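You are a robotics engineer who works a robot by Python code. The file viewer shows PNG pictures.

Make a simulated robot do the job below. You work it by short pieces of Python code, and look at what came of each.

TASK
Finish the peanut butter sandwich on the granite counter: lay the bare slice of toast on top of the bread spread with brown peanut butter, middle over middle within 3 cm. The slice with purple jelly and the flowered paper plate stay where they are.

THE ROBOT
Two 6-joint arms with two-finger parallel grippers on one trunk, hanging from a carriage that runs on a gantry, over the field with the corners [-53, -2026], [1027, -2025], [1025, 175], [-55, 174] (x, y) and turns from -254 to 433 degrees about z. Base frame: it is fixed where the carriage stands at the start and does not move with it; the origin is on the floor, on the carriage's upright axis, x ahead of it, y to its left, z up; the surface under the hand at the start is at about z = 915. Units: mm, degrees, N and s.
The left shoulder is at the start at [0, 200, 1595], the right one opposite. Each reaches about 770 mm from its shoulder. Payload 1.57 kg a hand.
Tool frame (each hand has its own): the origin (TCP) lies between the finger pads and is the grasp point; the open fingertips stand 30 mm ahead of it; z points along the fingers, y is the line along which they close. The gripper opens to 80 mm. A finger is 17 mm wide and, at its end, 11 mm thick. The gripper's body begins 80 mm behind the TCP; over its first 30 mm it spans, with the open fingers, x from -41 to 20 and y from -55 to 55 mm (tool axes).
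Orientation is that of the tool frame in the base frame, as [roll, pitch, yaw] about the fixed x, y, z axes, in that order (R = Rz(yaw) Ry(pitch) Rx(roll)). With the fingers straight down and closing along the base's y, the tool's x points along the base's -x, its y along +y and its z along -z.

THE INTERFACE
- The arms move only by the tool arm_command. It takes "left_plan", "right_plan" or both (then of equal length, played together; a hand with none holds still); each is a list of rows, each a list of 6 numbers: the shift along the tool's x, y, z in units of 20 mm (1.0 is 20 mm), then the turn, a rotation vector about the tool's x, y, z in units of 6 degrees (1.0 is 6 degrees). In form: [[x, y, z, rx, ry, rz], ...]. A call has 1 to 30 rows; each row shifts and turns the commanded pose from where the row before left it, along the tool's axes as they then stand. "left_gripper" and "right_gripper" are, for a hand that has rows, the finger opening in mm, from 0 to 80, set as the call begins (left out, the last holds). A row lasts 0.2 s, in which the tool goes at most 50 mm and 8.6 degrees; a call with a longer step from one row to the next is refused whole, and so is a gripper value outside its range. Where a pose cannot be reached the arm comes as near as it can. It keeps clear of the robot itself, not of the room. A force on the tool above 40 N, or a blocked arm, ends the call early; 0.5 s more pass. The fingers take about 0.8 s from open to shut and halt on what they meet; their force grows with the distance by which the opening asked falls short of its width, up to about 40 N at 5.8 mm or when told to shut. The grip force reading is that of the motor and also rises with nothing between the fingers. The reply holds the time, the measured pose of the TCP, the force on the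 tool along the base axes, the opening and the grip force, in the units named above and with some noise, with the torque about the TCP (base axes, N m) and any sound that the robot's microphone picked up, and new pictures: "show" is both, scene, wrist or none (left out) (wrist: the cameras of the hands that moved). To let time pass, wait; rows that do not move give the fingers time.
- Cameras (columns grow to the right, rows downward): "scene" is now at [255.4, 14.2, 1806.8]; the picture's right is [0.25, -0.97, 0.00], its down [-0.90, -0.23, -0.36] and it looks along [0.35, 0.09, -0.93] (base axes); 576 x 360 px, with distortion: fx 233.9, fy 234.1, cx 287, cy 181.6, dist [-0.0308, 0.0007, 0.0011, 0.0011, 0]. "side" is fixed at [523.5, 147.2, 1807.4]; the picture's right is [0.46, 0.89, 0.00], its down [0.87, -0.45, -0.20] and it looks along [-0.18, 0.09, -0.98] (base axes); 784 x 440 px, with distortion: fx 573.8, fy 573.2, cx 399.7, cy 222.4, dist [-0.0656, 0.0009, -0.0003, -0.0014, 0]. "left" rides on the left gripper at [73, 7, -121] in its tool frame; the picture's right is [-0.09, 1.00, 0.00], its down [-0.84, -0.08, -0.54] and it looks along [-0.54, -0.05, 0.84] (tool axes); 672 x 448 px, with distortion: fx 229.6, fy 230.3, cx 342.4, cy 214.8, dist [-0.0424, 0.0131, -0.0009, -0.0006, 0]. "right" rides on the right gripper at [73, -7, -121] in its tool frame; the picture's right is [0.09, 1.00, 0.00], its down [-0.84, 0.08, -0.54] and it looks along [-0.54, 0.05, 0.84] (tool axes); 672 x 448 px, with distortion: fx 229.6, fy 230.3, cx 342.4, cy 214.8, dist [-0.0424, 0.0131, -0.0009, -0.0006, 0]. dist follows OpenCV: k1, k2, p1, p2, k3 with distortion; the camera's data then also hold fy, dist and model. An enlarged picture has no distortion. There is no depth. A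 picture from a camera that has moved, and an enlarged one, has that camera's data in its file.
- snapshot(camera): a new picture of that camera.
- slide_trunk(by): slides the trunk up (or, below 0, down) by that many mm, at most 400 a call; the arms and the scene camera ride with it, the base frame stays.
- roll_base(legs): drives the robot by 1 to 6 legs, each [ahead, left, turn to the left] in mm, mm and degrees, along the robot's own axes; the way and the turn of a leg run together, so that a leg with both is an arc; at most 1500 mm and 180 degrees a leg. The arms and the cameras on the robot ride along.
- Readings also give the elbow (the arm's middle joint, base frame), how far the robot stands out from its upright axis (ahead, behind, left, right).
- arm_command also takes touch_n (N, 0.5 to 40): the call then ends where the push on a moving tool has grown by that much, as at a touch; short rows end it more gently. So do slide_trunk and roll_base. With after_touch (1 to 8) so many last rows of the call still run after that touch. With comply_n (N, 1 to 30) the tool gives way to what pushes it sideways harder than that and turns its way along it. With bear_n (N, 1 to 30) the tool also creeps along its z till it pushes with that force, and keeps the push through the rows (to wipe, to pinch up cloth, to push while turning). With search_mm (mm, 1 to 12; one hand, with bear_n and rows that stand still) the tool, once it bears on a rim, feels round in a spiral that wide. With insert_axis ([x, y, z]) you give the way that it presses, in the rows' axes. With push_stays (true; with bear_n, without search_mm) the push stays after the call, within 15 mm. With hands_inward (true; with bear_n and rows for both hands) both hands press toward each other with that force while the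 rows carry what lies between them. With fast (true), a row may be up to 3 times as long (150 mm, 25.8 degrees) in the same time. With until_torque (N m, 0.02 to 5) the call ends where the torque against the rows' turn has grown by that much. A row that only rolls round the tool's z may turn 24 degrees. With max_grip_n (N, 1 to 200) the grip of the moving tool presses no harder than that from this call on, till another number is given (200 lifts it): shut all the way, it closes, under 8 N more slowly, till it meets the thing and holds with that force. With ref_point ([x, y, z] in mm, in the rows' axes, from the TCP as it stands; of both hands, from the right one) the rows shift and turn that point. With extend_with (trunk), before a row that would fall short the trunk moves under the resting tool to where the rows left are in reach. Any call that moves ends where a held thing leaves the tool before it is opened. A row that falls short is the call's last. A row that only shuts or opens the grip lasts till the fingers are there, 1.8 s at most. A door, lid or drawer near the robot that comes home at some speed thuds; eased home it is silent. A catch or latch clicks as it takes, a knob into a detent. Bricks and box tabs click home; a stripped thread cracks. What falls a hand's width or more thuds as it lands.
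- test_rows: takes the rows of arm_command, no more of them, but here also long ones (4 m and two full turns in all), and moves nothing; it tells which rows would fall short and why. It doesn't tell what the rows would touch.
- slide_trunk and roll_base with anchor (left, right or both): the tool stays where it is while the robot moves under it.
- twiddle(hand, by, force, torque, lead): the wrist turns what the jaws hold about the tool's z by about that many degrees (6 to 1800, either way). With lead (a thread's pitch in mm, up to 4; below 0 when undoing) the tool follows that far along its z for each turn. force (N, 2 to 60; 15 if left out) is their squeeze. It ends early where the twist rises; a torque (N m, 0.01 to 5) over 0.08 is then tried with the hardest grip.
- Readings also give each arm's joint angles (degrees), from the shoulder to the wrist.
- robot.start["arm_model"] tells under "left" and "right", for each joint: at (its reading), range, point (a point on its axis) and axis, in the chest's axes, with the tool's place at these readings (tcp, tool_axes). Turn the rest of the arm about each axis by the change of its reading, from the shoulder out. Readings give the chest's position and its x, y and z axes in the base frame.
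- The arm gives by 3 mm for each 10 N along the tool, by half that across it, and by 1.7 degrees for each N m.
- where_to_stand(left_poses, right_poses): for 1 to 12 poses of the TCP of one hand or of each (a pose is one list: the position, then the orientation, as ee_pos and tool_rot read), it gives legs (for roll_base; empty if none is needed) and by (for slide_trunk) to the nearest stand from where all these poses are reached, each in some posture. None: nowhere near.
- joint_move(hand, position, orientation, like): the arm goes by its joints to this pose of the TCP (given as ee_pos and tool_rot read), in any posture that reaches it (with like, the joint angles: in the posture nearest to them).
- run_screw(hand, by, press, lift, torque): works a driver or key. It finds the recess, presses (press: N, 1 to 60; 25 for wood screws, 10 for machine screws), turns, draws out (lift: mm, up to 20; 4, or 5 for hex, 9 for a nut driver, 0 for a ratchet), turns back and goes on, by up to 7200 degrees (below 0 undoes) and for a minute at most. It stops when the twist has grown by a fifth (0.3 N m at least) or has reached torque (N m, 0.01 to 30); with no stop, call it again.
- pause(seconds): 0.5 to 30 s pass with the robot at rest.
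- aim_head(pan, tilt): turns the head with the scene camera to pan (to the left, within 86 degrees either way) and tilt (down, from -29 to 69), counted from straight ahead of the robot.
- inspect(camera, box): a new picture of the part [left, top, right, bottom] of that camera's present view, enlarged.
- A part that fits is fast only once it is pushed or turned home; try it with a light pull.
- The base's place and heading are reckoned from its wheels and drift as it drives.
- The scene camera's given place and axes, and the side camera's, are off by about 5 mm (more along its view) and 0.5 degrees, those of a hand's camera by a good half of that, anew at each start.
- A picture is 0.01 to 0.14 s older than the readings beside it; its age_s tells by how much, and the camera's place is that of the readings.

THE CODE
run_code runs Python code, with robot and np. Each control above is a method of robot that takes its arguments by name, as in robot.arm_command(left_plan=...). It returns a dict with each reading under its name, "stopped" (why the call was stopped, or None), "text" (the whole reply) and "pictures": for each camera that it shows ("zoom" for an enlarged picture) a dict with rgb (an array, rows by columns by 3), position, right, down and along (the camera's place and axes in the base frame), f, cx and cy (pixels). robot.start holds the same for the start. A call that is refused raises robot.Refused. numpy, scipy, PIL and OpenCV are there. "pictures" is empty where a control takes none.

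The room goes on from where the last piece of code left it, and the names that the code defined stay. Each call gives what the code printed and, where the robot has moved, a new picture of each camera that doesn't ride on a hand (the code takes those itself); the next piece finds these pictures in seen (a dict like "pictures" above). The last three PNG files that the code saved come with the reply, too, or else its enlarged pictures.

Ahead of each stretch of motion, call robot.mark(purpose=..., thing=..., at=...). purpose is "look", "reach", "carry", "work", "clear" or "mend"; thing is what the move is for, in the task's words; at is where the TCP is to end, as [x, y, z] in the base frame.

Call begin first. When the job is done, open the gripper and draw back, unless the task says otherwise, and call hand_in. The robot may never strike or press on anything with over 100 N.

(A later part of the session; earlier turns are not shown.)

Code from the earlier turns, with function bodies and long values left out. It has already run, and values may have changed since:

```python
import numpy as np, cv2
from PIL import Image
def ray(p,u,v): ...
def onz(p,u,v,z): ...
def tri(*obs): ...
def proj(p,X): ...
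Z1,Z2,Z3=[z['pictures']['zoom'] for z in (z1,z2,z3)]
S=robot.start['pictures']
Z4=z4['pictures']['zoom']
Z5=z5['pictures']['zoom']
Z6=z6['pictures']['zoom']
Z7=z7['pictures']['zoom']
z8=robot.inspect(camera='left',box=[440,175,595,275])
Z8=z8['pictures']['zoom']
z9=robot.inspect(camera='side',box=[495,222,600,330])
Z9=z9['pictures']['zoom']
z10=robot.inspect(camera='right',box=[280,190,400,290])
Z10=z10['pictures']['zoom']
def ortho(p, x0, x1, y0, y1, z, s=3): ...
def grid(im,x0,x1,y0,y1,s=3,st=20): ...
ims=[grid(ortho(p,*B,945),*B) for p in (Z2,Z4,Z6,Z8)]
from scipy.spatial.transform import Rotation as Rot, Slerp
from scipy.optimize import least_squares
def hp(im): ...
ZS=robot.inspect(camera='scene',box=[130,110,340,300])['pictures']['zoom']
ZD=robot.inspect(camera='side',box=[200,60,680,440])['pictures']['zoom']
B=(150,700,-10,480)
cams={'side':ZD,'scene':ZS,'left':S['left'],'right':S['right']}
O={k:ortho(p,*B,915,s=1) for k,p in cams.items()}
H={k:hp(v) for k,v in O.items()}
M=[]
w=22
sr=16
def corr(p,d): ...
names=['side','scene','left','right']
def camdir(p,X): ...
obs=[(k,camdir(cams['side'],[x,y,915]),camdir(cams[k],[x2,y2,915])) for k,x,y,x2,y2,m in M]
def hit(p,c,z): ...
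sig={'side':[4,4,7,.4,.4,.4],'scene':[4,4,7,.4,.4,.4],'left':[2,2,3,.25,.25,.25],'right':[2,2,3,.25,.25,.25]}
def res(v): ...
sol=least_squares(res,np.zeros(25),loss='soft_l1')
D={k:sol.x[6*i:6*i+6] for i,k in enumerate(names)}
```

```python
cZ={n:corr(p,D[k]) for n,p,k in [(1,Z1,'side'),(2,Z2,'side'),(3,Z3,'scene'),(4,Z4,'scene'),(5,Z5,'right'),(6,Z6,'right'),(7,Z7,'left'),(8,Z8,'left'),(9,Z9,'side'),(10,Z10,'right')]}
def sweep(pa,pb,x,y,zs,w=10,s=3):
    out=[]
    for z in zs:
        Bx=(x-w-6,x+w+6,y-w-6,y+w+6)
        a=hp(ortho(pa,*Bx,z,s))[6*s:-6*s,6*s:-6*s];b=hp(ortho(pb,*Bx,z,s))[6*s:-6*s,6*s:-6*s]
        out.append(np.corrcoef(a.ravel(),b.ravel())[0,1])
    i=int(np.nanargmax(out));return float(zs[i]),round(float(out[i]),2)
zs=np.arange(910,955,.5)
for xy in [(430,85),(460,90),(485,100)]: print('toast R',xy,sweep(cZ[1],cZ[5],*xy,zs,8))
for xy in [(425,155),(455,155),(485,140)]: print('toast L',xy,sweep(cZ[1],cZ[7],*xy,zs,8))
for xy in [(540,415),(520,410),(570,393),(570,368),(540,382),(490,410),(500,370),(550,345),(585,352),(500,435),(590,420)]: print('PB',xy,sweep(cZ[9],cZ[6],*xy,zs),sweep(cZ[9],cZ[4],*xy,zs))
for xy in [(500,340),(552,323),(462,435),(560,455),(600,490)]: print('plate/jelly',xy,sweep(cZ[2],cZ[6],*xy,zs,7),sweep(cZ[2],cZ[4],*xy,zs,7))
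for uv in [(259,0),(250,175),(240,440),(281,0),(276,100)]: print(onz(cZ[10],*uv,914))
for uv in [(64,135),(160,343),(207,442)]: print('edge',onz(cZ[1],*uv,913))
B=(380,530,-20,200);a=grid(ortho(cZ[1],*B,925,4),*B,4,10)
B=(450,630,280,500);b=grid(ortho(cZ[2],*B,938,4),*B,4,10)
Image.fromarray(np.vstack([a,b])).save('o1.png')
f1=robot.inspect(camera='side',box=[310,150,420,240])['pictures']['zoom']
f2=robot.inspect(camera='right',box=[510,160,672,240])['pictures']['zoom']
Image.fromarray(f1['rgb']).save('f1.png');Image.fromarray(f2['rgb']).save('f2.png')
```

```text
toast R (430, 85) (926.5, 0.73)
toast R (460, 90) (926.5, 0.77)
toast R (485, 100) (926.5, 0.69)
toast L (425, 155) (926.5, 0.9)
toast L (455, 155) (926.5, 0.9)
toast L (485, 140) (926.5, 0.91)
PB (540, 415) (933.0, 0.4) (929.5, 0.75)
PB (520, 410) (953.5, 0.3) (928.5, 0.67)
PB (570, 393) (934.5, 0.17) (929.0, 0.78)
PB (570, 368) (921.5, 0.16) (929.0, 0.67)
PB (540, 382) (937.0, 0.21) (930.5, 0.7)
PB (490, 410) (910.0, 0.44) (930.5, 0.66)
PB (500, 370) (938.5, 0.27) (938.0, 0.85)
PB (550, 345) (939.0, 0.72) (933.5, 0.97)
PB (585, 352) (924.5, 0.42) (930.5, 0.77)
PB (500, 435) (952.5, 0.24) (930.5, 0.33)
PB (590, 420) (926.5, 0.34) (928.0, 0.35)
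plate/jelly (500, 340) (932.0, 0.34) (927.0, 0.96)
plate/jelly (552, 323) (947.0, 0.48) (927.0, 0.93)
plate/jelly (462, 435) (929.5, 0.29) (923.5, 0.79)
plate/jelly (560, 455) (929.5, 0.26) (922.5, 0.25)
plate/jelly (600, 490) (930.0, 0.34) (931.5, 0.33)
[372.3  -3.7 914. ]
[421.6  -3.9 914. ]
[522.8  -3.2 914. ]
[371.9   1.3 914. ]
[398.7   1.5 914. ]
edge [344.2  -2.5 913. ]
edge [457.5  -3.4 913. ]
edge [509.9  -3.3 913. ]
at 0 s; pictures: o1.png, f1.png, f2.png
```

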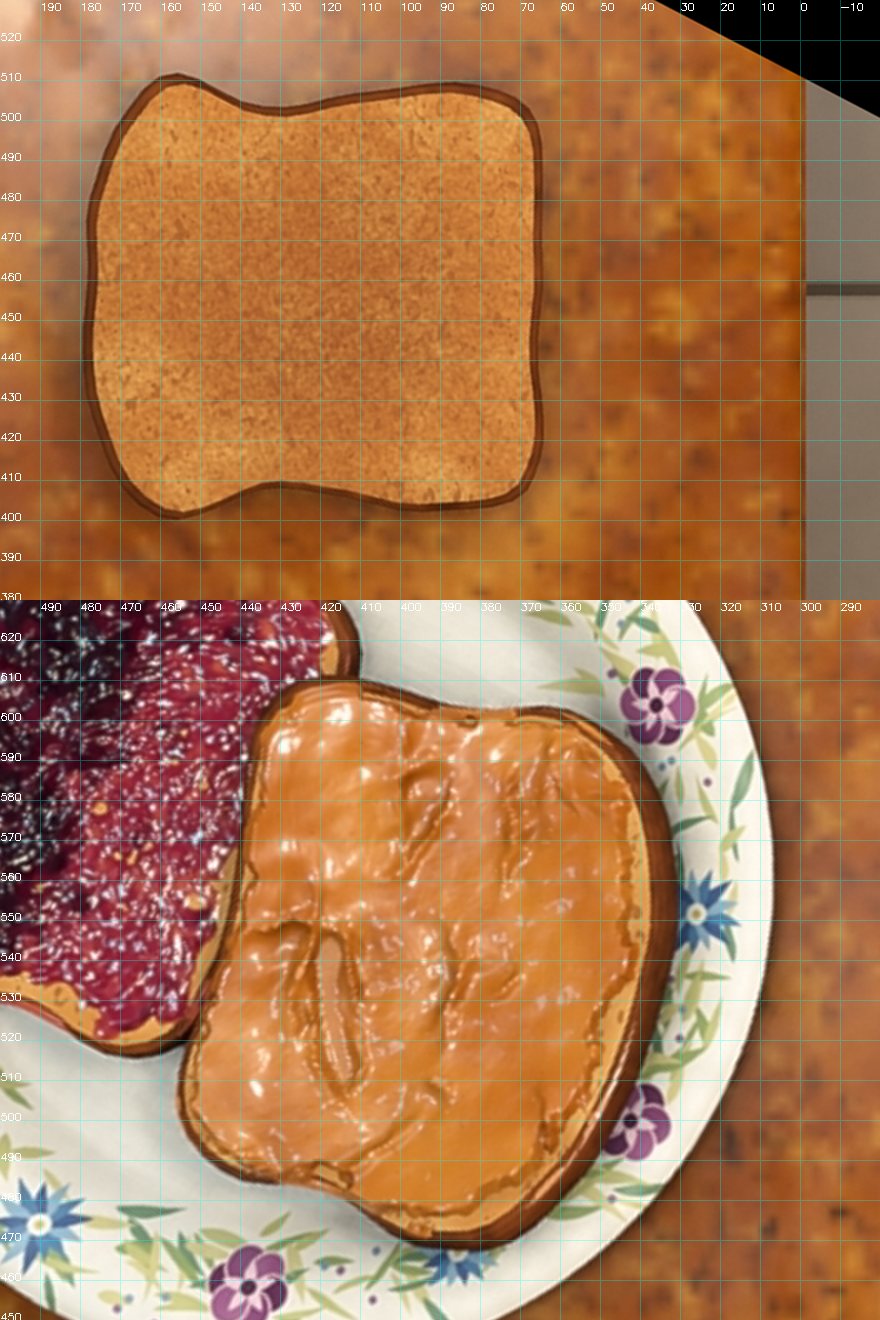

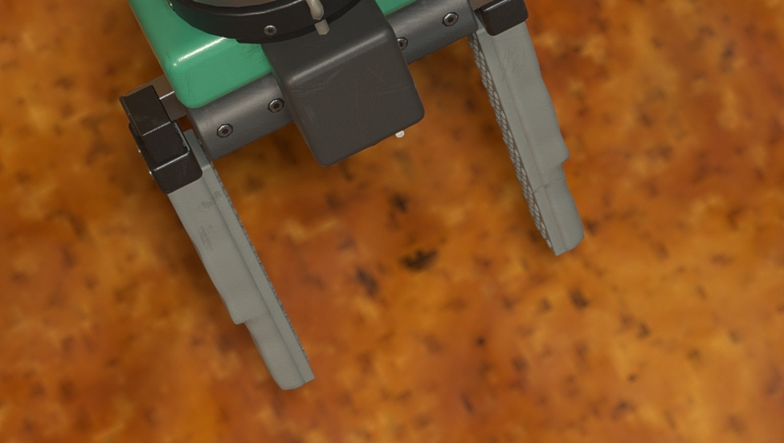

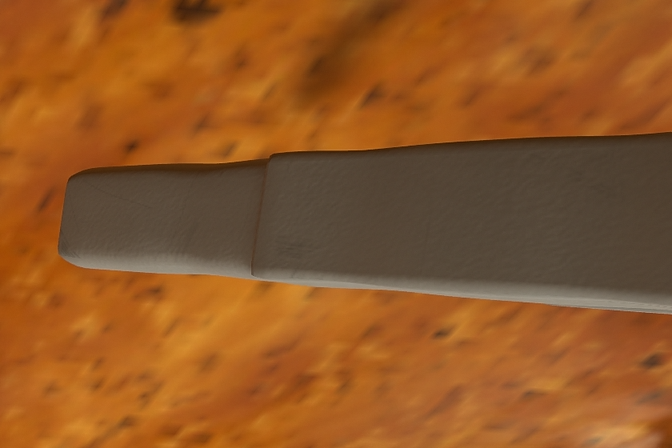

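```python
cf1=corr(f1,D['side']);cf2=corr(f2,D['right'])
def Rm(rpy): return Rot.from_euler('xyz',rpy,degrees=True).as_matrix()
st=robot.start
RL=Rm(st['left_tool_rot']);PL=np.array(st['left_ee_pos'])
X,e=tri((cf1,284,390),(cf2,62,262));print('tip outer',(X-PL)@RL,e)
X,e=tri((cf1,234,322),(cf2,253,277));print('step',(X-PL)@RL,e)
for t in ([-6,-40,30],[-6,40,30]): print(proj(cf1,PL+RL@t))
B=(450,630,290,490)
ims=[grid(ortho(cZ[n],*B,935),*B) for n in (2,4,6,8)]
Image.fromarray(np.vstack([np.hstack(ims[:2]),np.hstack(ims[2:])])).save('o2.png')
print('flower',tri((cZ[9],210,184),(cZ[6],262,148)), tri((cZ[2],315,72),(cZ[6],603,80),(cZ[8],421,107)), tri((cZ[2],455,367),(cZ[6],201,355)))
AM=st['arm_model']
def fk(h,q,pts=False):
    m=AM[h];R=np.eye(3);t=np.zeros(3);P=[]
    for i in range(7):
        a=np.array(m['axis'][i]);p=np.array(m['point'][i]);P.append(R@p+t)
        if i==2: continue
        Ri=Rot.from_rotvec(a/np.linalg.norm(a)*np.radians(q[i]-m['at'][i])).as_matrix()
        t=t+R@(p-Ri@p);R=R@Ri
    p=R@m['tcp']+t;T=R@np.array(m['tool_axes']).T
    return (p,T,np.array(P)) if pts else (p,T)
idx=[0,1,3,4,5,6]
def ik(h,p,T,q0,chest):
    c=np.array(chest[:3],float);Rz=Rm([0,0,chest[3]]);p=Rz.T@(np.array(p)-c);T=Rz.T@T
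    def f(x):
        q=np.zeros(7);q[idx]=x;a,b=fk(h,q)
        return np.r_[a-p,Rot.from_matrix(b@T.T).as_rotvec()*200]
    s=least_squares(f,np.array(q0,float)[idx],method='lm');q=np.zeros(7);q[idx]=s.x
    rg=np.array(AM[h]['range'])[idx]
    return q,np.linalg.norm(s.fun),min((s.x-rg[:,0]).min(),(rg[:,1]-s.x).min())
def Rflat(az,tilt,sgn=1):
    # fingers point along azimuth az, tilt degrees below level; tool y up (sgn=1) or down
    a,t=np.radians([az,tilt]);z=np.array([np.cos(a)*np.cos(t),np.sin(a)*np.cos(t),-np.sin(t)])
    y=sgn*np.array([np.cos(a)*np.sin(t),np.sin(a)*np.sin(t),np.cos(t)]);return np.stack([np.cross(y,z),y,z],1)
def Rpush(lean): return Rm([0,0,90])@Rm([180,lean,180])
for bx,by in [(250,-250),(300,-250),(300,-300),(250,-300),(330,-280),(220,-280)]:
  print('base',bx,by)
  for zc in (1560,1520):
    for y in (190,70):
        q,e,m=ik('left',[456,y,947],Rpush(15),[50,10,0,50,20,-40,0],[bx,by,zc,0]);print('  push',zc,y,q,round(e),round(m))
  for zc in (1400,1350):
    for n,p,T,q0 in [('pre',[450,-80,922],Rflat(80,5),[-40,10,0,40,110,100,0]),('gr',[452,-36,920],Rflat(80,5),[-40,10,0,40,110,100,0]),('pl',[550,343,962],Rflat(97,22),[30,30,0,50,90,50,0])]:
        q,e,m=ik('left',p,T,q0,[bx,by,zc,0]);print('  ',n,zc,q,round(e),round(m))
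```

```text
tip outer [ -7.3 -49.3  28.7] [np.float64(0.22005158198540697), np.float64(0.2200515819853101)]
step [ -7.6 -53.5  -8.1] [np.float64(0.08719795832576502), np.float64(0.08719795832571041)]
[[311.6 374.7]]
[[547.4 255.6]]
flower (array([499.9, 341.7, 931.8]), [np.float64(1.0204141477656052), np.float64(1.0204141477656232)]) (array([456.2, 443.3, 928.8]), [np.float64(1.926422504257123), np.float64(0.19460020339669257), np.float64(2.0240633482225703)]) (array([665.1, 423.3, 928.9]), [np.float64(0.8257375198348322), np.float64(0.8257375198348076)])
base 250 -250
  push 1560 190 [ 41.5   4.7   0.   69.4 -12.4 -64.6  52.9] 0 -10
  push 1560 70 [ 16.8  -7.1   0.   82.6 -15.1 -71.7  77.5] 0 -17
  push 1520 190 [ 41.5   2.    0.   82.9 -11.6 -75.1  50.5] 0 -20
  push 1520 70 [ 16.8  -9.4   0.   95.  -14.5 -81.4  74.9] 0 -26
   pre 1400 [ -57.3   26.8    0.    14.4  132.1  114.  -119.3] 3 1
   gr 1400 [ -51.7   12.8    0.    38.7  122.8  117.6 -131.3] 0 -3
   pl 1400 [  29.8   24.5    0.    50.7  107.6   63.7 -173.9] 0 -2
   pre 1350 [ -57.2   11.2    0.    57.2  117.4  130.4 -145.9] 0 -15
   gr 1350 [ -51.7    3.7    0.    66.7  112.2  126.5 -151.1] 0 -11
   pl 1350 [  29.8   21.     0.    69.1  113.7   69.  -189. ] 0 -17
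base 300 -250
  push 1560 190 [ 49.4  -2.4   0.   77.8 -10.8 -64.3  44.3] 0 -9
  push 1560 70 [ 21.7 -15.7   0.   90.2 -14.9 -69.5  72.9] 0 -14
  push 1520 190 [ 49.4  -4.8   0.   90.5 -10.1 -74.4  42.3] 0 -19
  push 1520 70 [ 21.7 -18.1   0.  102.2 -14.2 -78.8  70.4] 0 -24
   pre 1400 [ -66.1   15.8    0.    34.5  136.9  125.4 -121.8] 0 -10
   gr 1400 [ -61.3    5.4    0.    49.7  129.6  126.  -129.3] 0 -11
   pl 1400 [  34.1   13.8    0.    67.7 -249.5   61.8  177.9] 0 -86
   pre 1350 [ -66.1    5.8    0.    64.6  122.9  138.5 -142.6] 0 -24
   gr 1350 [ -61.3   -2.     0.    73.4  117.9  135.1 -147.2] 0 -20
   pl 1350 [ 34.1  12.    0.   82.6 -63.7 -67.  -15.4] 0 -12
base 300 -300
  push 1560 190 [ 56.1   5.7   0.   68.1  -9.4 -61.6  37.5] 0 -7
  push 1560 70 [ 35.7 -11.3   0.   86.6 -13.2 -66.9  58.6] 0 -12
  push 1520 190 [ 56.1   2.9   0.   81.8  -8.7 -72.4  35.6] 0 -17
  push 1520 70 [ 35.7 -13.7   0.   98.8 -12.5 -76.5  56.3] 0 -21
   pre 1400 [ -61.     3.5    0.    52.8  128.7  126.6 -130.7] 0 -12
   gr 1400 [ -54.1   -3.7    0.    60.7  122.2  122.3 -135.4] 0 -7
   pl 1400 [  40.6   21.2    0.    56.3 -251.7   54.4  179.8] 0 -88
   pre 1350 [ -61.    -3.4    0.    75.4  117.1  135.2 -148.2] 0 -20
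   gr 1350 [ -54.1   -9.9    0.    81.4  112.9  129.  -151.2] 0 -14
   pl 1350 [ 40.6  18.3   0.   73.3 -63.3 -59.8 -15.7] 0 -5
base 250 -300
  push 1560 190 [ 48.4  12.6   0.   58.6 -11.4 -60.4  46.3] 0 -5
  push 1560 70 [ 28.6  -3.4   0.   78.9 -14.1 -68.8  65.8] 0 -14
  push 1520 190 [ 48.4   9.1   0.   73.8 -10.4 -71.9  43.9] 0 -17
  push 1520 70 [ 28.6  -5.8   0.   91.5 -13.4 -78.7  63.3] 0 -24
   pre 1400 [ -51.2   10.5    0.    43.1  121.5  118.4 -133.5] 0 -3
   gr 1400 [ -43.8    3.2    0.    52.5  114.9  114.1 -138.9] 0 1
   pl 1400 [  36.    34.5    0.    32.3  101.7   55.9 -166.2] 0 6
   pre 1350 [ -51.2    2.2    0.    69.1  111.3  126.4 -152.3] 0 -11
   gr 1350 [ -43.8   -3.8    0.    75.3  107.3  119.9 -155.4] 0 -5
   pl 1350 [  36.    27.7    0.    58.  -247.3   61.5  172.7] 0 -83
base 330 -280
  push 1560 190 [ 59.3  -1.    0.   76.3  -8.6 -62.5  33.8] 0 -8
  push 1560 70 [ 36.2 -17.8   0.   91.7 -13.3 -65.6  58.4] 0 -11
  push 1520 190 [ 59.3  -3.5   0.   89.1  -8.  -72.8  32.2] 0 -18
  push 1520 70 [ 36.2 -20.3   0.  103.7 -12.5 -74.8  56.2] 0 -20
   pre 1400 [ -69.8    4.8    0.    51.1  137.9  131.6 -123.9] 0 -17
   gr 1400 [ -64.7   -3.3    0.    60.3  131.9  129.4 -128.8] 0 -14
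   pl 1400 [  41.4   12.7    0.    69.4  111.3   55.2 -185.7] 0 -14
   pre 1350 [ -69.8   -2.3    0.    74.2  124.8  142.3 -141.6] 0 -27
   gr 1350 [ -64.7   -9.6    0.    81.1  120.6  138.1 -145. ] 0 -23
   pl 1350 [  41.4   10.9    0.    84.1  118.7   60.7 -199.6] 0 -28
base 220 -280
  push 1560 190 [ 42.   14.3   0.   56.1 -12.7 -60.8  53.3] 0 -6
  push 1560 70 [ 21.3   0.3   0.   74.8 -14.9 -70.1  73.1] 0 -15
  push 1520 190 [ 42.   10.6   0.   71.8 -11.6 -72.6  50.6] 0 -18
  push 1520 70 [ 21.3  -2.2   0.   87.7 -14.2 -80.2  70.4] 0 -25
   pre 1400 [ -49.1   26.2    0.    14.4  124.6  109.8 -122.5] 1 5
   gr 1400 [ -42.4   12.3    0.    39.4  115.4  111.4 -135.5] 0 4
   pl 1400 [  31.5   43.3    0.    14.4   97.6   57.8 -154.7] 3 12
   pre 1350 [ -49.1    9.7    0.    59.2  111.6  123.7 -150.6] 0 -9
   gr 1350 [ -42.4    3.3    0.    67.1  107.2  118.3 -154.7] 0 -3
   pl 1350 [  31.3   31.6    0.    51.   110.9   64.7 -182.1] 0 -10
at 0 s; pictures: o2.png
```

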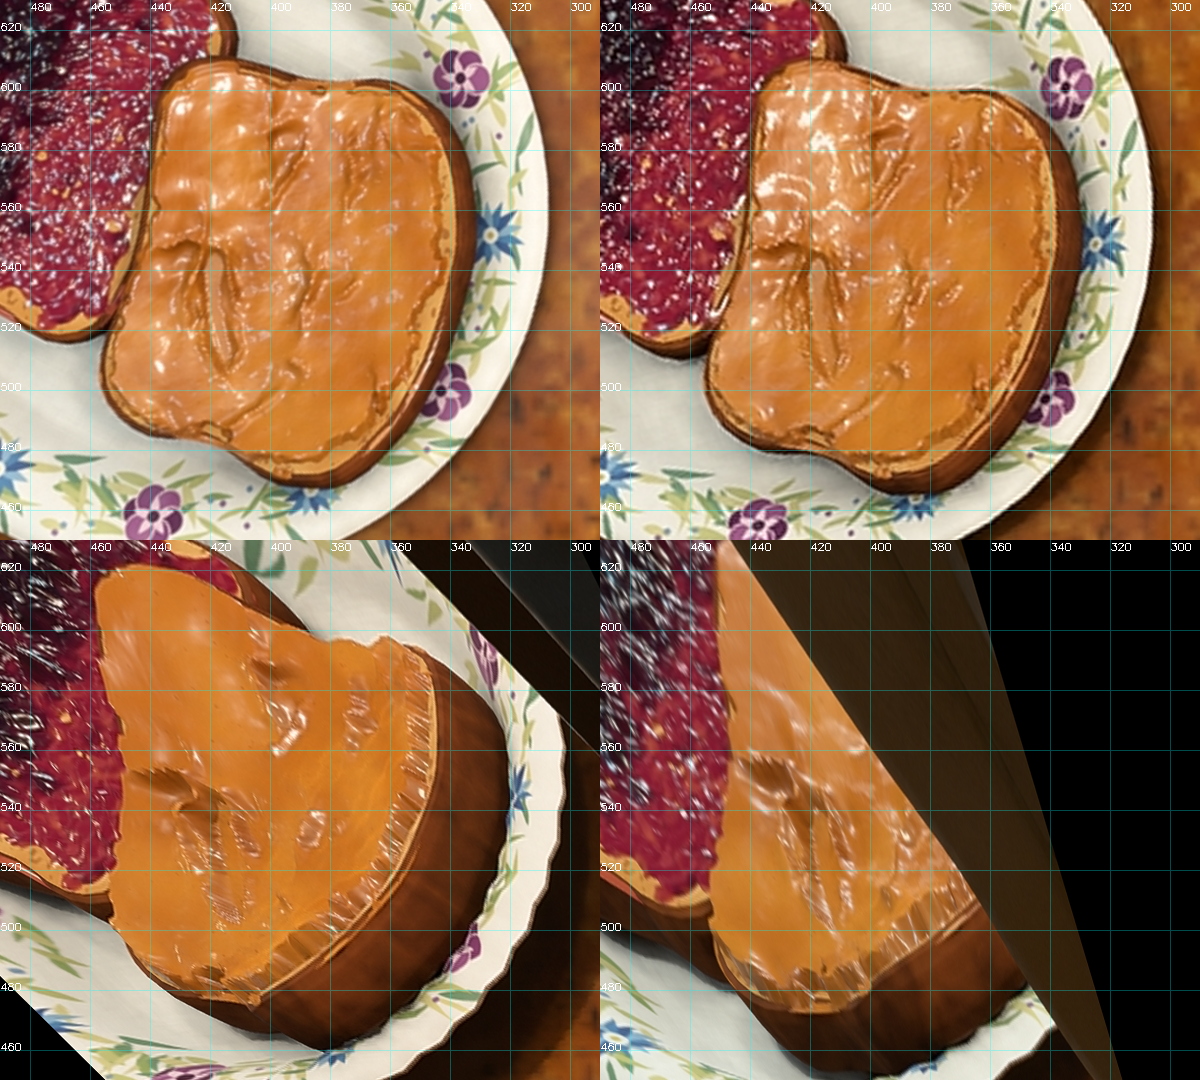

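```python
def Rpush(lean,sgn=1):
    l=np.radians(lean);z=np.array([0,np.sin(l),-np.cos(l)]);y=np.array([sgn,0,0.]);return np.stack([np.cross(y,z),y,z],1)
out=[]
for az in (80,85,90):
 for sx in (220,240,260,280,300,320):
  for sy in (-100,-120,-140,-160,-180,-200):
    def mm(p,T,q0,zc):
        q,e,m=ik('left',p,T,q0,[sx,sy-200,zc,0]);return min(m,(q[3]-18)/2)-e*5
    mp=min(mm([456,y,z],Rpush(25),[40,10,0,50,-15,-40,-120],1594) for y,z in ((182,948),(62,948)))
    best=max((min(mm([450,-82,932],Rflat(az,5),[-40,10,0,40,110,100,-130],zc),mm([452,-39,929],Rflat(az,5),[-40,10,0,40,110,100,-130],zc),mm([554,346,980],Rflat(az+14,20),[30,30,0,50,100,50,-160],zc)),zc) for zc in (1370,1385,1400,1415,1430))
    out.append((round(best[0],1),round(mp,1),az,sx,sy,best[1]))
for az in (80,85,90):
    for o in sorted([o for o in out if o[2]==az],reverse=True)[:6]: print([float(a) for a in o])
def rpy(T): return list(Rot.from_matrix(T).as_euler('xyz',degrees=True))
print(robot.where_to_stand(left_poses=[[450,-82,932]+rpy(Rflat(85,5)),[452,-39,929]+rpy(Rflat(85,5)),[554,346,980]+rpy(Rflat(99,20))])['text'])
print(robot.where_to_stand(right_poses=[[450,-82,932]+rpy(Rflat(85,5)),[452,-39,929]+rpy(Rflat(85,5)),[554,346,980]+rpy(Rflat(99,20))])['text'])
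```

```text
[2.1, -2.4, 80.0, 260.0, -100.0, 1430.0]
[0.1, -49.7, 80.0, 260.0, -180.0, 1370.0]
[-0.2, -2.7, 80.0, 240.0, -100.0, 1415.0]
[-0.6, -40.6, 80.0, 240.0, -160.0, 1370.0]
[-1.4, -65.7, 80.0, 280.0, -200.0, 1370.0]
[-1.5, -37.8, 80.0, 300.0, -200.0, 1385.0]
[0.1, -1.7, 85.0, 280.0, -100.0, 1430.0]
[-3.4, -2.4, 85.0, 260.0, -100.0, 1415.0]
[-4.0, -37.8, 85.0, 300.0, -200.0, 1370.0]
[-4.4, -0.4, 85.0, 300.0, -100.0, 1430.0]
[-4.6, -2.7, 85.0, 240.0, -100.0, 1400.0]
[-5.0, -18.5, 85.0, 280.0, -180.0, 1370.0]
[-2.9, -0.4, 90.0, 300.0, -100.0, 1430.0]
[-6.3, -1.7, 90.0, 280.0, -100.0, 1415.0]
[-6.7, 1.3, 90.0, 320.0, -100.0, 1430.0]
[-7.9, 3.6, 90.0, 320.0, -120.0, 1430.0]
[-8.1, -2.4, 90.0, 260.0, -100.0, 1400.0]
[-8.6, -12.7, 90.0, 320.0, -200.0, 1370.0]
legs: [[225.0, -375.0, 0.0], [0.0, 0.0, -15.0]]
by: -500.0
legs: [[375.0, 0.0, 0.0], [0.0, 0.0, 15.0]]
by: -300.0
at 0 s; pictures: scene, side
```

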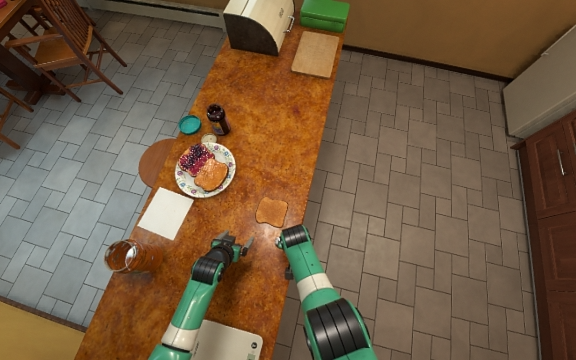

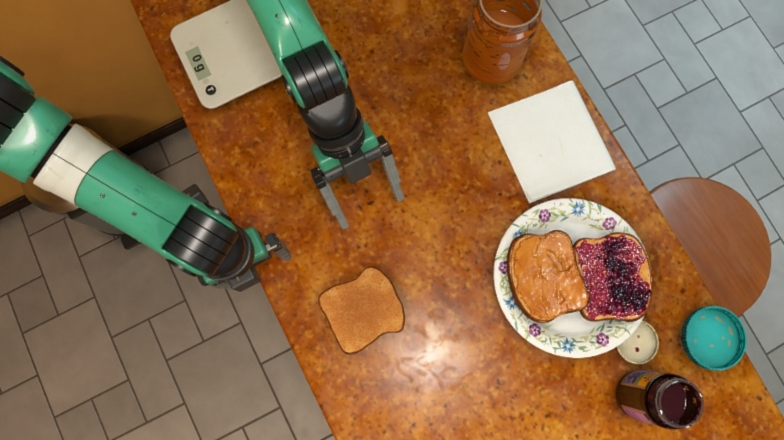

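```python
print(robot.test_rows(right_plan=[[0,0,.5,0,0,0]]*8)['text'])
print(robot.test_rows(right_plan=[[0,0,-.5,0,0,0]]*8)['text'])
def plan_poses(az,tilt=5,rot=15,pt=20):
    C=np.array([456,15.5,920.5]);a=np.radians(az);u=np.array([np.cos(a),np.sin(a),0])
    G=C-u*(54.5/u[1]);far=np.array([456,73,914.5])
    Rt=Rm([-tilt,0,0]);Tg=Rt@Rflat(az,0,-1);Pg=far+Rt@(G-far)
    Rp=Rm([0,0,rot])@Rm([-pt,0,0]);farp=np.array([540,395,939])+Rm([0,0,rot])@[0,55,0]
    return (Pg-42*Tg[:,2],Tg),(Pg,Tg),(farp+Rp@(G-far),Rp@Rflat(az,0,-1))
out=[]
for az in (60,68,75):
 pre,gr,pl=plan_poses(az)
 for sx in (180,200,220,240,260,280):
  for sy in (-60,-80,-100,-120,-140):
    def mm(p,T,q0,zc):
        q,e,m=ik('left',p,T,q0,[sx,sy-200,zc,0]);return min(m,(q[3]-18)/2)-e*5
    mp=min(mm([456,y,z],Rpush(30,-1),[40,10,0,50,-15,-40,60],1594) for y,z in ((188,947),(66,947)))
    best=max((min(mm(*pre,[-40,10,0,40,110,100,50],zc),mm(*gr,[-40,10,0,40,110,100,50],zc),mm(*pl,[30,30,0,50,100,50,20],zc)),zc) for zc in (1385,1400,1415,1430,1445))
    out.append((round(best[0],1),round(mp,1),az,sx,sy,best[1]))
for az in (60,68,75):
    for o in sorted([o for o in out if o[2]==az],reverse=True)[:6]: print([float(a) for a in o])
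```

```text
right hand would fall short: row 1, 2, 3, 4, 5, 6, 7, 8 (row 1: joint 5 at its end (1 is at the shoulder); short by 9.0 mm and 0.0 degrees; no clear posture reaches the last pose from here; with extend_with the robot looks for a place from which the rows are in reach)
right hand would fall short: row 1, 2, 3, 4, 5, 6, 7, 8 (row 1: joint 3 at its end (1 is at the shoulder); short by 5.0 mm and 0.0 degrees; no clear posture reaches the last pose from here; it does with the tool turned by [30.0, 0.0, 0.0] degrees about the base axes; with extend_with the robot looks for a place from which the rows are in reach)
[10.9, -134.7, 60.0, 180.0, -140.0, 1400.0]
[8.8, -101.5, 60.0, 180.0, -120.0, 1415.0]
[8.2, -71.6, 60.0, 180.0, -100.0, 1430.0]
[7.7, -93.6, 60.0, 200.0, -140.0, 1415.0]
[7.6, -29.7, 60.0, 200.0, -100.0, 1445.0]
[6.8, -45.0, 60.0, 180.0, -80.0, 1430.0]
[7.7, -134.7, 68.0, 180.0, -140.0, 1385.0]
[6.2, -101.5, 68.0, 180.0, -120.0, 1400.0]
[5.9, -71.6, 68.0, 180.0, -100.0, 1415.0]
[5.8, -93.6, 68.0, 200.0, -140.0, 1400.0]
[5.5, -29.7, 68.0, 200.0, -100.0, 1430.0]
[5.3, -2.9, 68.0, 200.0, -80.0, 1430.0]
[3.1, -2.9, 75.0, 200.0, -80.0, 1415.0]
[2.9, -21.7, 75.0, 180.0, -60.0, 1400.0]
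[2.6, -1.2, 75.0, 220.0, -100.0, 1430.0]
[2.3, 1.3, 75.0, 260.0, -120.0, 1445.0]
[2.2, -45.0, 75.0, 180.0, -80.0, 1400.0]
[1.8, -1.4, 75.0, 260.0, -100.0, 1445.0]
at 0 s; pictures: scene, side
```

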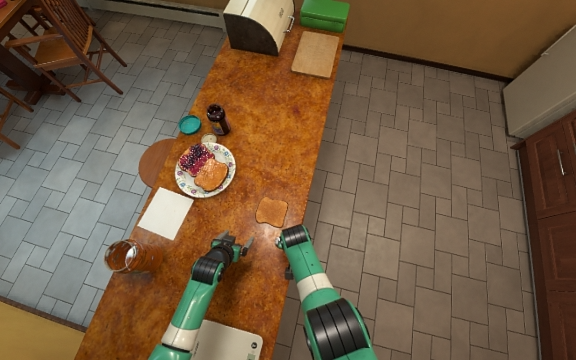

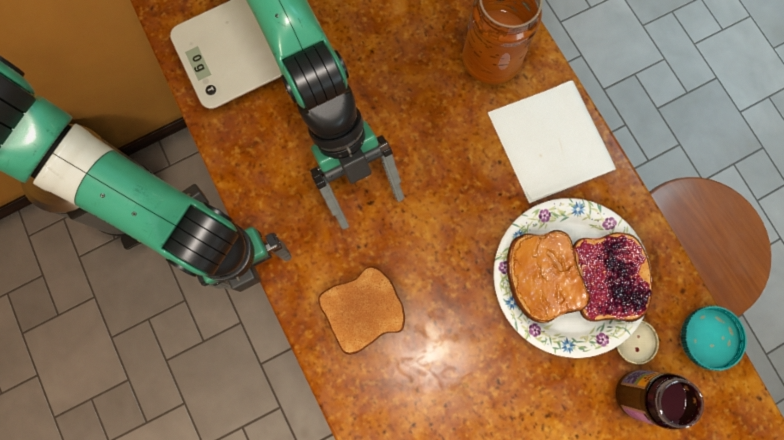

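```python
out=[]
for az in (68,75):
 pre,gr,pl=plan_poses(az)
 for sx in (140,170,200,230):
  for sy in (-100,-130,-160,-190):
   for zc in (1280,1310,1340,1370,1400):
    def mm(p,T,q0):
        q,e,m=ik('left',p,T,q0,[sx,sy-200,zc,0]);W=np.array(p)-225*T[:,2]
        return round(m,1),round(542-np.linalg.norm(W-[sx,sy,zc]))
    a=mm(*pre,[-40,10,0,50,110,100,50]);b=mm(*gr,[-40,10,0,50,110,100,50]);c=mm(*pl,[30,30,0,50,100,50,20])
    out.append((min(a[0],b[0],c[0],a[1]/2,b[1]/2,c[1]/2),az,sx,sy,zc,*a,*b,*c))
for az in (68,75):
    for o in sorted([o for o in out if o[1]==az],reverse=True)[:7]: print([float(a) for a in o])
ch=[170,-330,1370,0]
for sg,j in ((1,60),(-1,-120)):
  for lean in (20,30):
    for y in (188,66): print(sg,lean,y,ik('left',[456,y,947],Rpush(lean,sg),[30,10,0,80,140,80,j],ch))
pre,gr,pl=plan_poses(68)
for P in (pre,gr,pl): print(P[0],ik('left',*P,[-10,10,0,50,110,100,50],ch))
```

```text
[14.5, 68.0, 170.0, -190.0, 1280.0, 17.1, 163.0, 29.9, 161.0, 42.1, 29.0]
[13.0, 68.0, 140.0, -160.0, 1280.0, 14.3, 141.0, 24.8, 140.0, 45.6, 26.0]
[12.7, 68.0, 200.0, -190.0, 1310.0, 12.7, 148.0, 27.4, 147.0, 42.8, 33.0]
[12.0, 68.0, 200.0, -190.0, 1280.0, 12.0, 175.0, 26.8, 174.0, 35.6, 47.0]
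[10.5, 68.0, 170.0, -160.0, 1310.0, 10.5, 129.0, 22.2, 129.0, 46.1, 32.0]
[9.8, 68.0, 170.0, -160.0, 1280.0, 9.8, 155.0, 21.6, 155.0, 39.7, 47.0]
[9.1, 68.0, 140.0, -130.0, 1310.0, 9.1, 106.0, 18.8, 108.0, 49.4, 28.0]
[8.7, 75.0, 200.0, -190.0, 1280.0, 8.7, 158.0, 20.7, 158.0, 45.5, 27.0]
[6.5, 75.0, 200.0, -190.0, 1310.0, 9.4, 132.0, 21.3, 132.0, 37.5, 13.0]
[6.3, 75.0, 170.0, -160.0, 1280.0, 6.3, 134.0, 16.1, 137.0, 46.9, 24.0]
[5.6, 75.0, 230.0, -190.0, 1340.0, 5.6, 116.0, 18.8, 117.0, 40.3, 16.0]
[5.0, 75.0, 170.0, -160.0, 1310.0, 7.0, 110.0, 16.8, 112.0, 35.1, 10.0]
[4.7, 75.0, 140.0, -130.0, 1280.0, 4.7, 108.0, 13.0, 113.0, 42.3, 18.0]
[4.5, 75.0, 230.0, -190.0, 1310.0, 4.5, 143.0, 18.0, 145.0, 46.0, 31.0]
1 20 188 (array([ 40.2,  21.9,   0. ,  90.1, 164.7,  98.5,  45.8]), np.float64(2.991876042019982e-13), np.float64(-0.6795497553957262))
1 20 66 (array([ 22.7,  10.2,   0. , 107.7, 160.5, 108.9,  59.5]), np.float64(5.270469153933707e-13), np.float64(3.482075331464557))
1 30 188 (array([ 35.8,  17. ,   0. ,  93.6, 156. ,  91.8,  49.5]), np.float64(8.794578234003143e-14), np.float64(7.952584163485881))
1 30 66 (array([ 16.4,   7.1,   0. , 107.7, 150.4, 103.6,  63.7]), np.float64(2.1194274052460352e-13), np.float64(11.401741731973019))
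-1 20 188 (array([  40.2,   21.9,    0. ,   90.1,  164.7,   98.5, -134.2]), np.float64(3.703077119895867e-13), np.float64(-0.6809919216177889))
-1 20 66 (array([  22.7,   10.2,    0. ,  107.7,  160.5,  108.9, -120.5]), np.float64(1.975508086515144e-13), np.float64(3.4808063861941605))
-1 30 188 (array([  35.8,   17. ,    0. ,   93.6,  156. ,   91.8, -130.6]), np.float64(4.333931264440408e-13), np.float64(7.950596477319465))
-1 30 66 (array([  16.4,    7.1,    0. ,  107.7,  150.4,  103.6, -116.3]), np.float64(1.5194526296855113e-13), np.float64(11.400715055747483))
[418.2 -76.8 933.6] (array([-43.2,  -3.1,   0. ,  72.5, 102.3, 108. ,  25.3]), np.float64(3.2490911556145696e-13), np.float64(7.03502544483753))
[434.  -38.1 930.2] (array([-32.7,  -5. ,   0. ,  73.6,  98.3,  98.1,  24.3]), np.float64(1.3683700244574809e-13), np.float64(16.854888628727977))
[531.2 342.7 982.9] (array([ 38.4,  34.8,   0. ,  41.9, 103.1,  41.9,   7.1]), np.float64(7.368673328984315e-13), np.float64(39.923281280379))
at 0 s; pictures: none, as the robot has not moved
```

```python
def rows_from(p,T,poses):
    rows=[]
    for q,U in poses:
        rows.append([float(v) for v in np.r_[T.T@(np.array(q)-p)/20,np.degrees(Rot.from_matrix(T.T@U).as_rotvec())/6]]);p,T=np.array(q,float),U
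    return rows
def pose(r,h): return np.array(r[h+'_ee_pos'],float),Rm(r[h+'_tool_rot'])
def orth(T): return Rot.from_matrix(T).as_matrix()
def chest(r): return np.r_[r['chest position'],r['robot x, y, heading'][2]]
def fkw(h,q,ch):
    p,T=fk(h,q);Rz=Rm([0,0,ch[3]]);return ch[:3]+Rz@p,orth(Rz@T)
def rebase(P,a,b):
    Ra,Rb=Rm([0,0,a[3]]),Rm([0,0,b[3]]);return b[:3]+Rb@Ra.T@(np.array(P[0])-a[:3]),Rb@Ra.T@P[1]
hd=30;bxy=np.array([195,-175])+200*np.array([np.sin(np.radians(hd)),-np.cos(np.radians(hd))])
c0=chest(st);cH=np.r_[bxy,1594,hd];cL=np.r_[bxy,1330,hd]
hover=(np.array([456,180,1060.]),Rpush(36,1))
qh=ik('left',*hover,[10,30,0,40,130,40,60],cH);print(qh)
pre,gr,pl=plan_poses(68)
chain=[hover,(np.array([456,186,946.]),Rpush(36,1)),(np.array([456,64,946.]),Rpush(36,1)),(np.array([455,60,985.]),Rpush(42,1)),(pre[0]+[0,0,45],pre[1]),pre,gr,(gr[0]+[0,10,50],gr[1]),(pl[0]+[0,-10,35],pl[1]),pl,(pl[0]-70*pl[1][:,2],pl[1])]
q=qh[0]
for P in chain:
    q,e,m=ik('left',*P,q,cL);print(P[0],q,round(e,1),round(m,1),'elbow',cL[:3]+Rm([0,0,hd])@fk('left',q,True)[2][3])
q0=np.array(st['left_joint angles'])
ps=[fkw('left',q0+(qh[0]-q0)*s,c0) for s in np.linspace(0,1,19)[1:]]+[rebase(P,cL,c0) for P in chain]
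for P in ps[:18:2]: w=rebase(P,c0,cH);print(w[0],np.round(w[1][:,2]*100))
qr=np.array(st['right_joint angles']);pr=[fkw('right',qr+np.array([27,0,0,0,0,0,0])*np.clip((i-17)/2,0,1),c0) for i in range(len(ps))]
rl=rows_from(*pose(st,'left'),ps);print(np.array([[np.linalg.norm(r[:3])*20,np.linalg.norm(r[3:])*6] for r in rl[:18]]).T)
print(robot.test_rows(left_plan=rl,right_plan=rows_from(*fkw('right',qr,c0),pr))['text'])
```

```text
(array([ 10.5,  16.2,   0. ,  64.7, 148.8,  59.6,  60.4]), np.float64(3.242371275583881e-13), np.float64(15.190218301709308))
[ 456.  180. 1060.] [ 10.5  27.9   0.  113.8 150.9 113.5  30.9] 0.0 1.5 elbow [ 325.5  -63.9 1078. ]
[456. 186. 946.] [ 11.3  17.4   0.   99.6 153.8  91.2  42. ] 0.0 10.2 elbow [ 287.3  -94.5 1051. ]
[456.  64. 946.] [ -7.7   6.    0.  115.9 146.  103.7  54. ] 0.0 11.3 elbow [ 255.  -150.8 1032.2]
[455.  60. 985.] [-11.9   6.6   0.  121.6 138.2 107.2  51.5] 0.0 7.8 elbow [ 259.8 -154.3 1032.9]
[418.2 -76.8 978.6] [-68.2 -17.3   0.  107.2  94.9 106.1   3.4] 0.0 8.9 elbow [ 149.3 -139.2 1030.9]
[418.2 -76.8 933.6] [-68.2 -15.3   0.   94.4  97.8 104.9  14.5] 0.0 10.1 elbow [ 157.5 -145.7 1029. ]
[434.  -38.1 930.2] [-54.5 -16.4   0.   94.3  95.   91.4  14. ] 0.0 23.6 elbow [ 146.8 -153.3 1029.9]
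[434.  -28.1 980.2] [-51.4 -19.4   0.  109.   94.6  89.3   2.2] 0.0 25.7 elbow [ 131.  -150.2 1033.2]
[ 531.2  332.7 1017.9] [ 14.2  31.9   0.   65.9 125.8  45.4 -24.3] 0.0 38.2 elbow [ 330.3  -43.9 1090.5]
[531.2 342.7 982.9] [ 15.2  34.7   0.   52.3 116.1  39.  -11.2] 0.0 47.9 elbow [ 336.2  -33.6 1100. ]
[ 521.7  277.1 1005.1] [  9.2  22.    0.   79.6 125.2  51.6 -24.6] 0.0 38.8 elbow [ 307.3  -83.9 1061.8]
[ 507.1  -15.4 1014.8] [ 54.  21. -81.]
[ 562.1   -1.6 1057.8] [ 74.  22. -63.]
[ 595.2   32.1 1106.6] [ 84.  32. -43.]
[ 603.5   80.3 1148.5] [ 84.  48. -27.]
[ 588.8  133.6 1173.2] [ 73.  66. -18.]
[ 557.9  180.6 1175. ] [ 56.  81. -19.]
[ 520.1  211.1 1154.7] [ 36.  88. -31.]
[ 485.5  217.8 1118.8] [ 17.  85. -50.]
[ 462.   198.6 1078.1] [  4.  70. -71.]
[[37.3 36.2 35.4 34.6 33.7 32.9 31.9 31.  30.  28.9 27.9 27.  26.2 25.6 25.3 25.4 25.8 26.6]
 [12.8 13.  13.1 13.2 13.3 13.4 13.4 13.4 13.4 13.4 13.4 13.3 13.2 13.1 12.9 12.7 12.5 12.3]]
every row is in reach
at 0 s; pictures: scene, side
```

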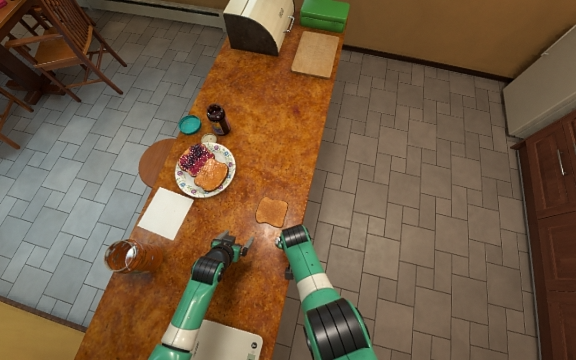

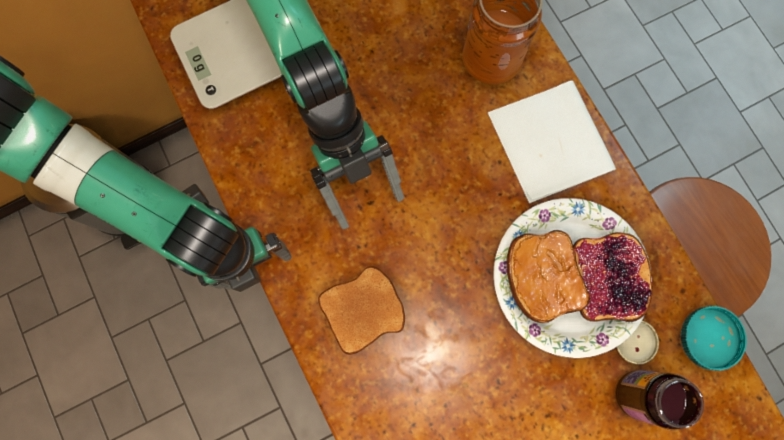

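```python
th=np.radians(hd);al=(Rm([0,0,-hd/2])[:2,:2]@bxy)/(2*np.sin(th/2)/th);print(bxy,al)
robot.mark(purpose='reach',thing='bare slice of toast',at=[456,186,946])
r=robot.roll_base(legs=[[float(al[0]),float(al[1]),hd]])
print(r['text'])
```

```text
[ 295.  -348.2] [ 197.1 -417.4]
time: 2.9
left_ee_pos: [476.6, -13.2, 1000.1]
left_tool_rot: [-180.0, 28.6, -149.5]
left_wrist_force: [0.0, -0.2, 0.2]
left_ft_torque: [-0.02, 0.0, 0.01]
left_finger_gap: 80.0
left_gripper_force: 0.1
left_joint angles: [0.0, -7.3, 0.0, 82.4, 0.0, -46.4, 0.0]
left_elbow: [194.6, -178.2, 1289.9]
right_ee_pos: [584.6, -168.1, 1000.6]
right_tool_rot: [180.0, -0.1, -149.4]
right_wrist_force: [-0.1, -0.6, 0.1]
right_ft_torque: [0.01, 0.02, -0.02]
right_finger_gap: 79.9
right_gripper_force: 0.0
right_joint angles: [-32.2, 40.8, 0.0, 14.2, 0.0, -55.0, 32.1]
right_elbow: [505.8, -321.0, 1386.7]
trunk travel left (down, up): [-594.0, 42.0]
robot x, y, heading: [299.4, -346.3, 30.5]
stands out: [386.0, 94.0, 263.0, 287.0]
chest position: [301.9, -347.6, 1594.5]
chest axes: [[0.8611, 0.5084, 0.0], [-0.5084, 0.8611, 0.0001], [0.0, -0.0001, 1.0]]
head pan, tilt: [14.4, 68.8]
at 3 s; pictures: scene, side
```

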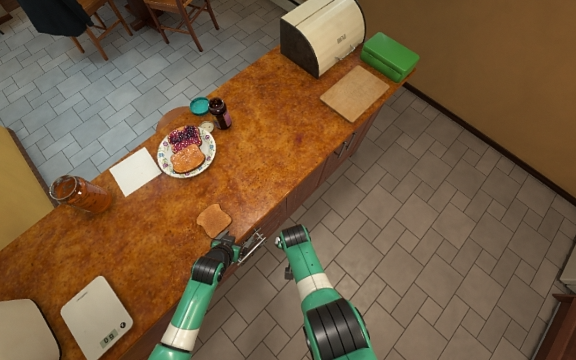

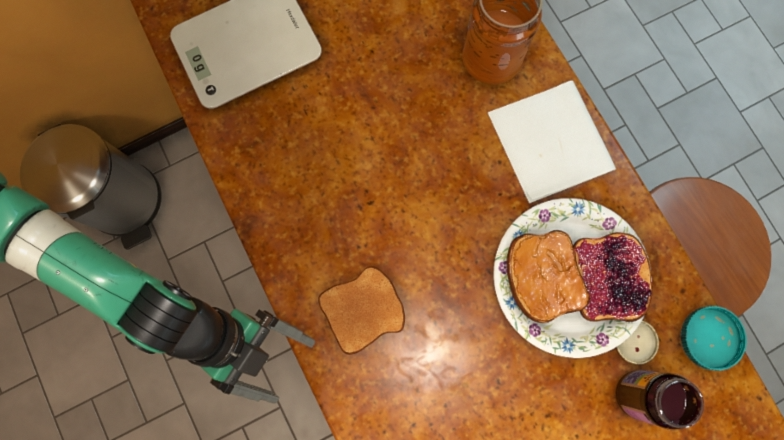

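```python
a1=robot.inspect(camera='scene',box=[185,185,305,285])['pictures']['zoom']
a2=robot.snapshot(camera='left')['pictures']['left']
a3=robot.snapshot(camera='right')['pictures']['right']
a4=robot.inspect(camera='scene',box=[120,110,330,290])['pictures']['zoom']
REF=corr(robot.inspect(camera='side',box=[200,60,680,440])['pictures']['zoom'],D['side'])
ZC=914.3
def match(p,B=(250,680,0,330),w=20,sr=16,thr=.7,skip=None):
    Ha=hp(ortho(REF,*B,ZC,1));Hb=hp(ortho(p,*B,ZC,1));out=[]
    for r_ in range(w+sr,Ha.shape[0]-w-sr,15):
        for c in range(w+sr,Ha.shape[1]-w-sr,15):
            x,y=B[1]-r_,B[3]-c
            if (375<x<535 and 40<y<205) or np.hypot(x-560,y-425)<155 or (skip and skip(x,y)): continue
            t=Ha[r_-w:r_+w+1,c-w:c+w+1]
            if t.std()<.5: continue
            R=cv2.matchTemplate(Hb[r_-w-sr:r_+w+sr+1,c-w-sr:c+w+sr+1],t,cv2.TM_CCOEFF_NORMED);_,m,_,(j,i)=cv2.minMaxLoc(R)
            if m>thr and 0<i<2*sr and 0<j<2*sr:
                di=.5*(R[i-1,j]-R[i+1,j])/(R[i-1,j]-2*m+R[i+1,j]);dj=.5*(R[i,j-1]-R[i,j+1])/(R[i,j-1]-2*m+R[i,j+1])
                out.append((x,y,x-(i+di-sr),y-(j+dj-sr)))
    return np.array(out)
def fit2(a):
    Mx,_=cv2.estimateAffinePartial2D(a[:,:2].copy(),a[:,2:].copy(),ransacReprojThreshold=1.5);return Mx
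for n,p in (('scene',corr(a4,D['scene'])),('left',corr(a2,D['left']))):
    a=match(p)
    if len(a)>3:
        Mx=fit2(a);print(n,len(a),'scale %.4f rot %.2f'%(np.hypot(*Mx[0,:2]),np.degrees(np.arctan2(Mx[1,0],Mx[0,0]))),[Mx@[x,y,1]-[x,y] for x,y in ((456,0),(456,180),(540,395))])
Image.fromarray(a1['rgb']).resize((1152,716),Image.LANCZOS).save('a1.png')
Image.fromarray(a2['rgb']).resize((1344,896),Image.LANCZOS).save('a2.png')
Image.fromarray(a3['rgb']).resize((1344,896),Image.LANCZOS).save('a3.png')
```

```text
scene 211 scale 1.0008 rot -0.01 [array([-0.3, -0.1]), array([-0.3,  0.1]), array([-0.2,  0.2])]
left 100 scale 1.0049 rot 0.01 [array([-1. , -2.2]), array([-1.1, -1.3]), array([-0.7, -0.2])]
at 3 s; pictures: a1.png, a2.png, a3.png
```

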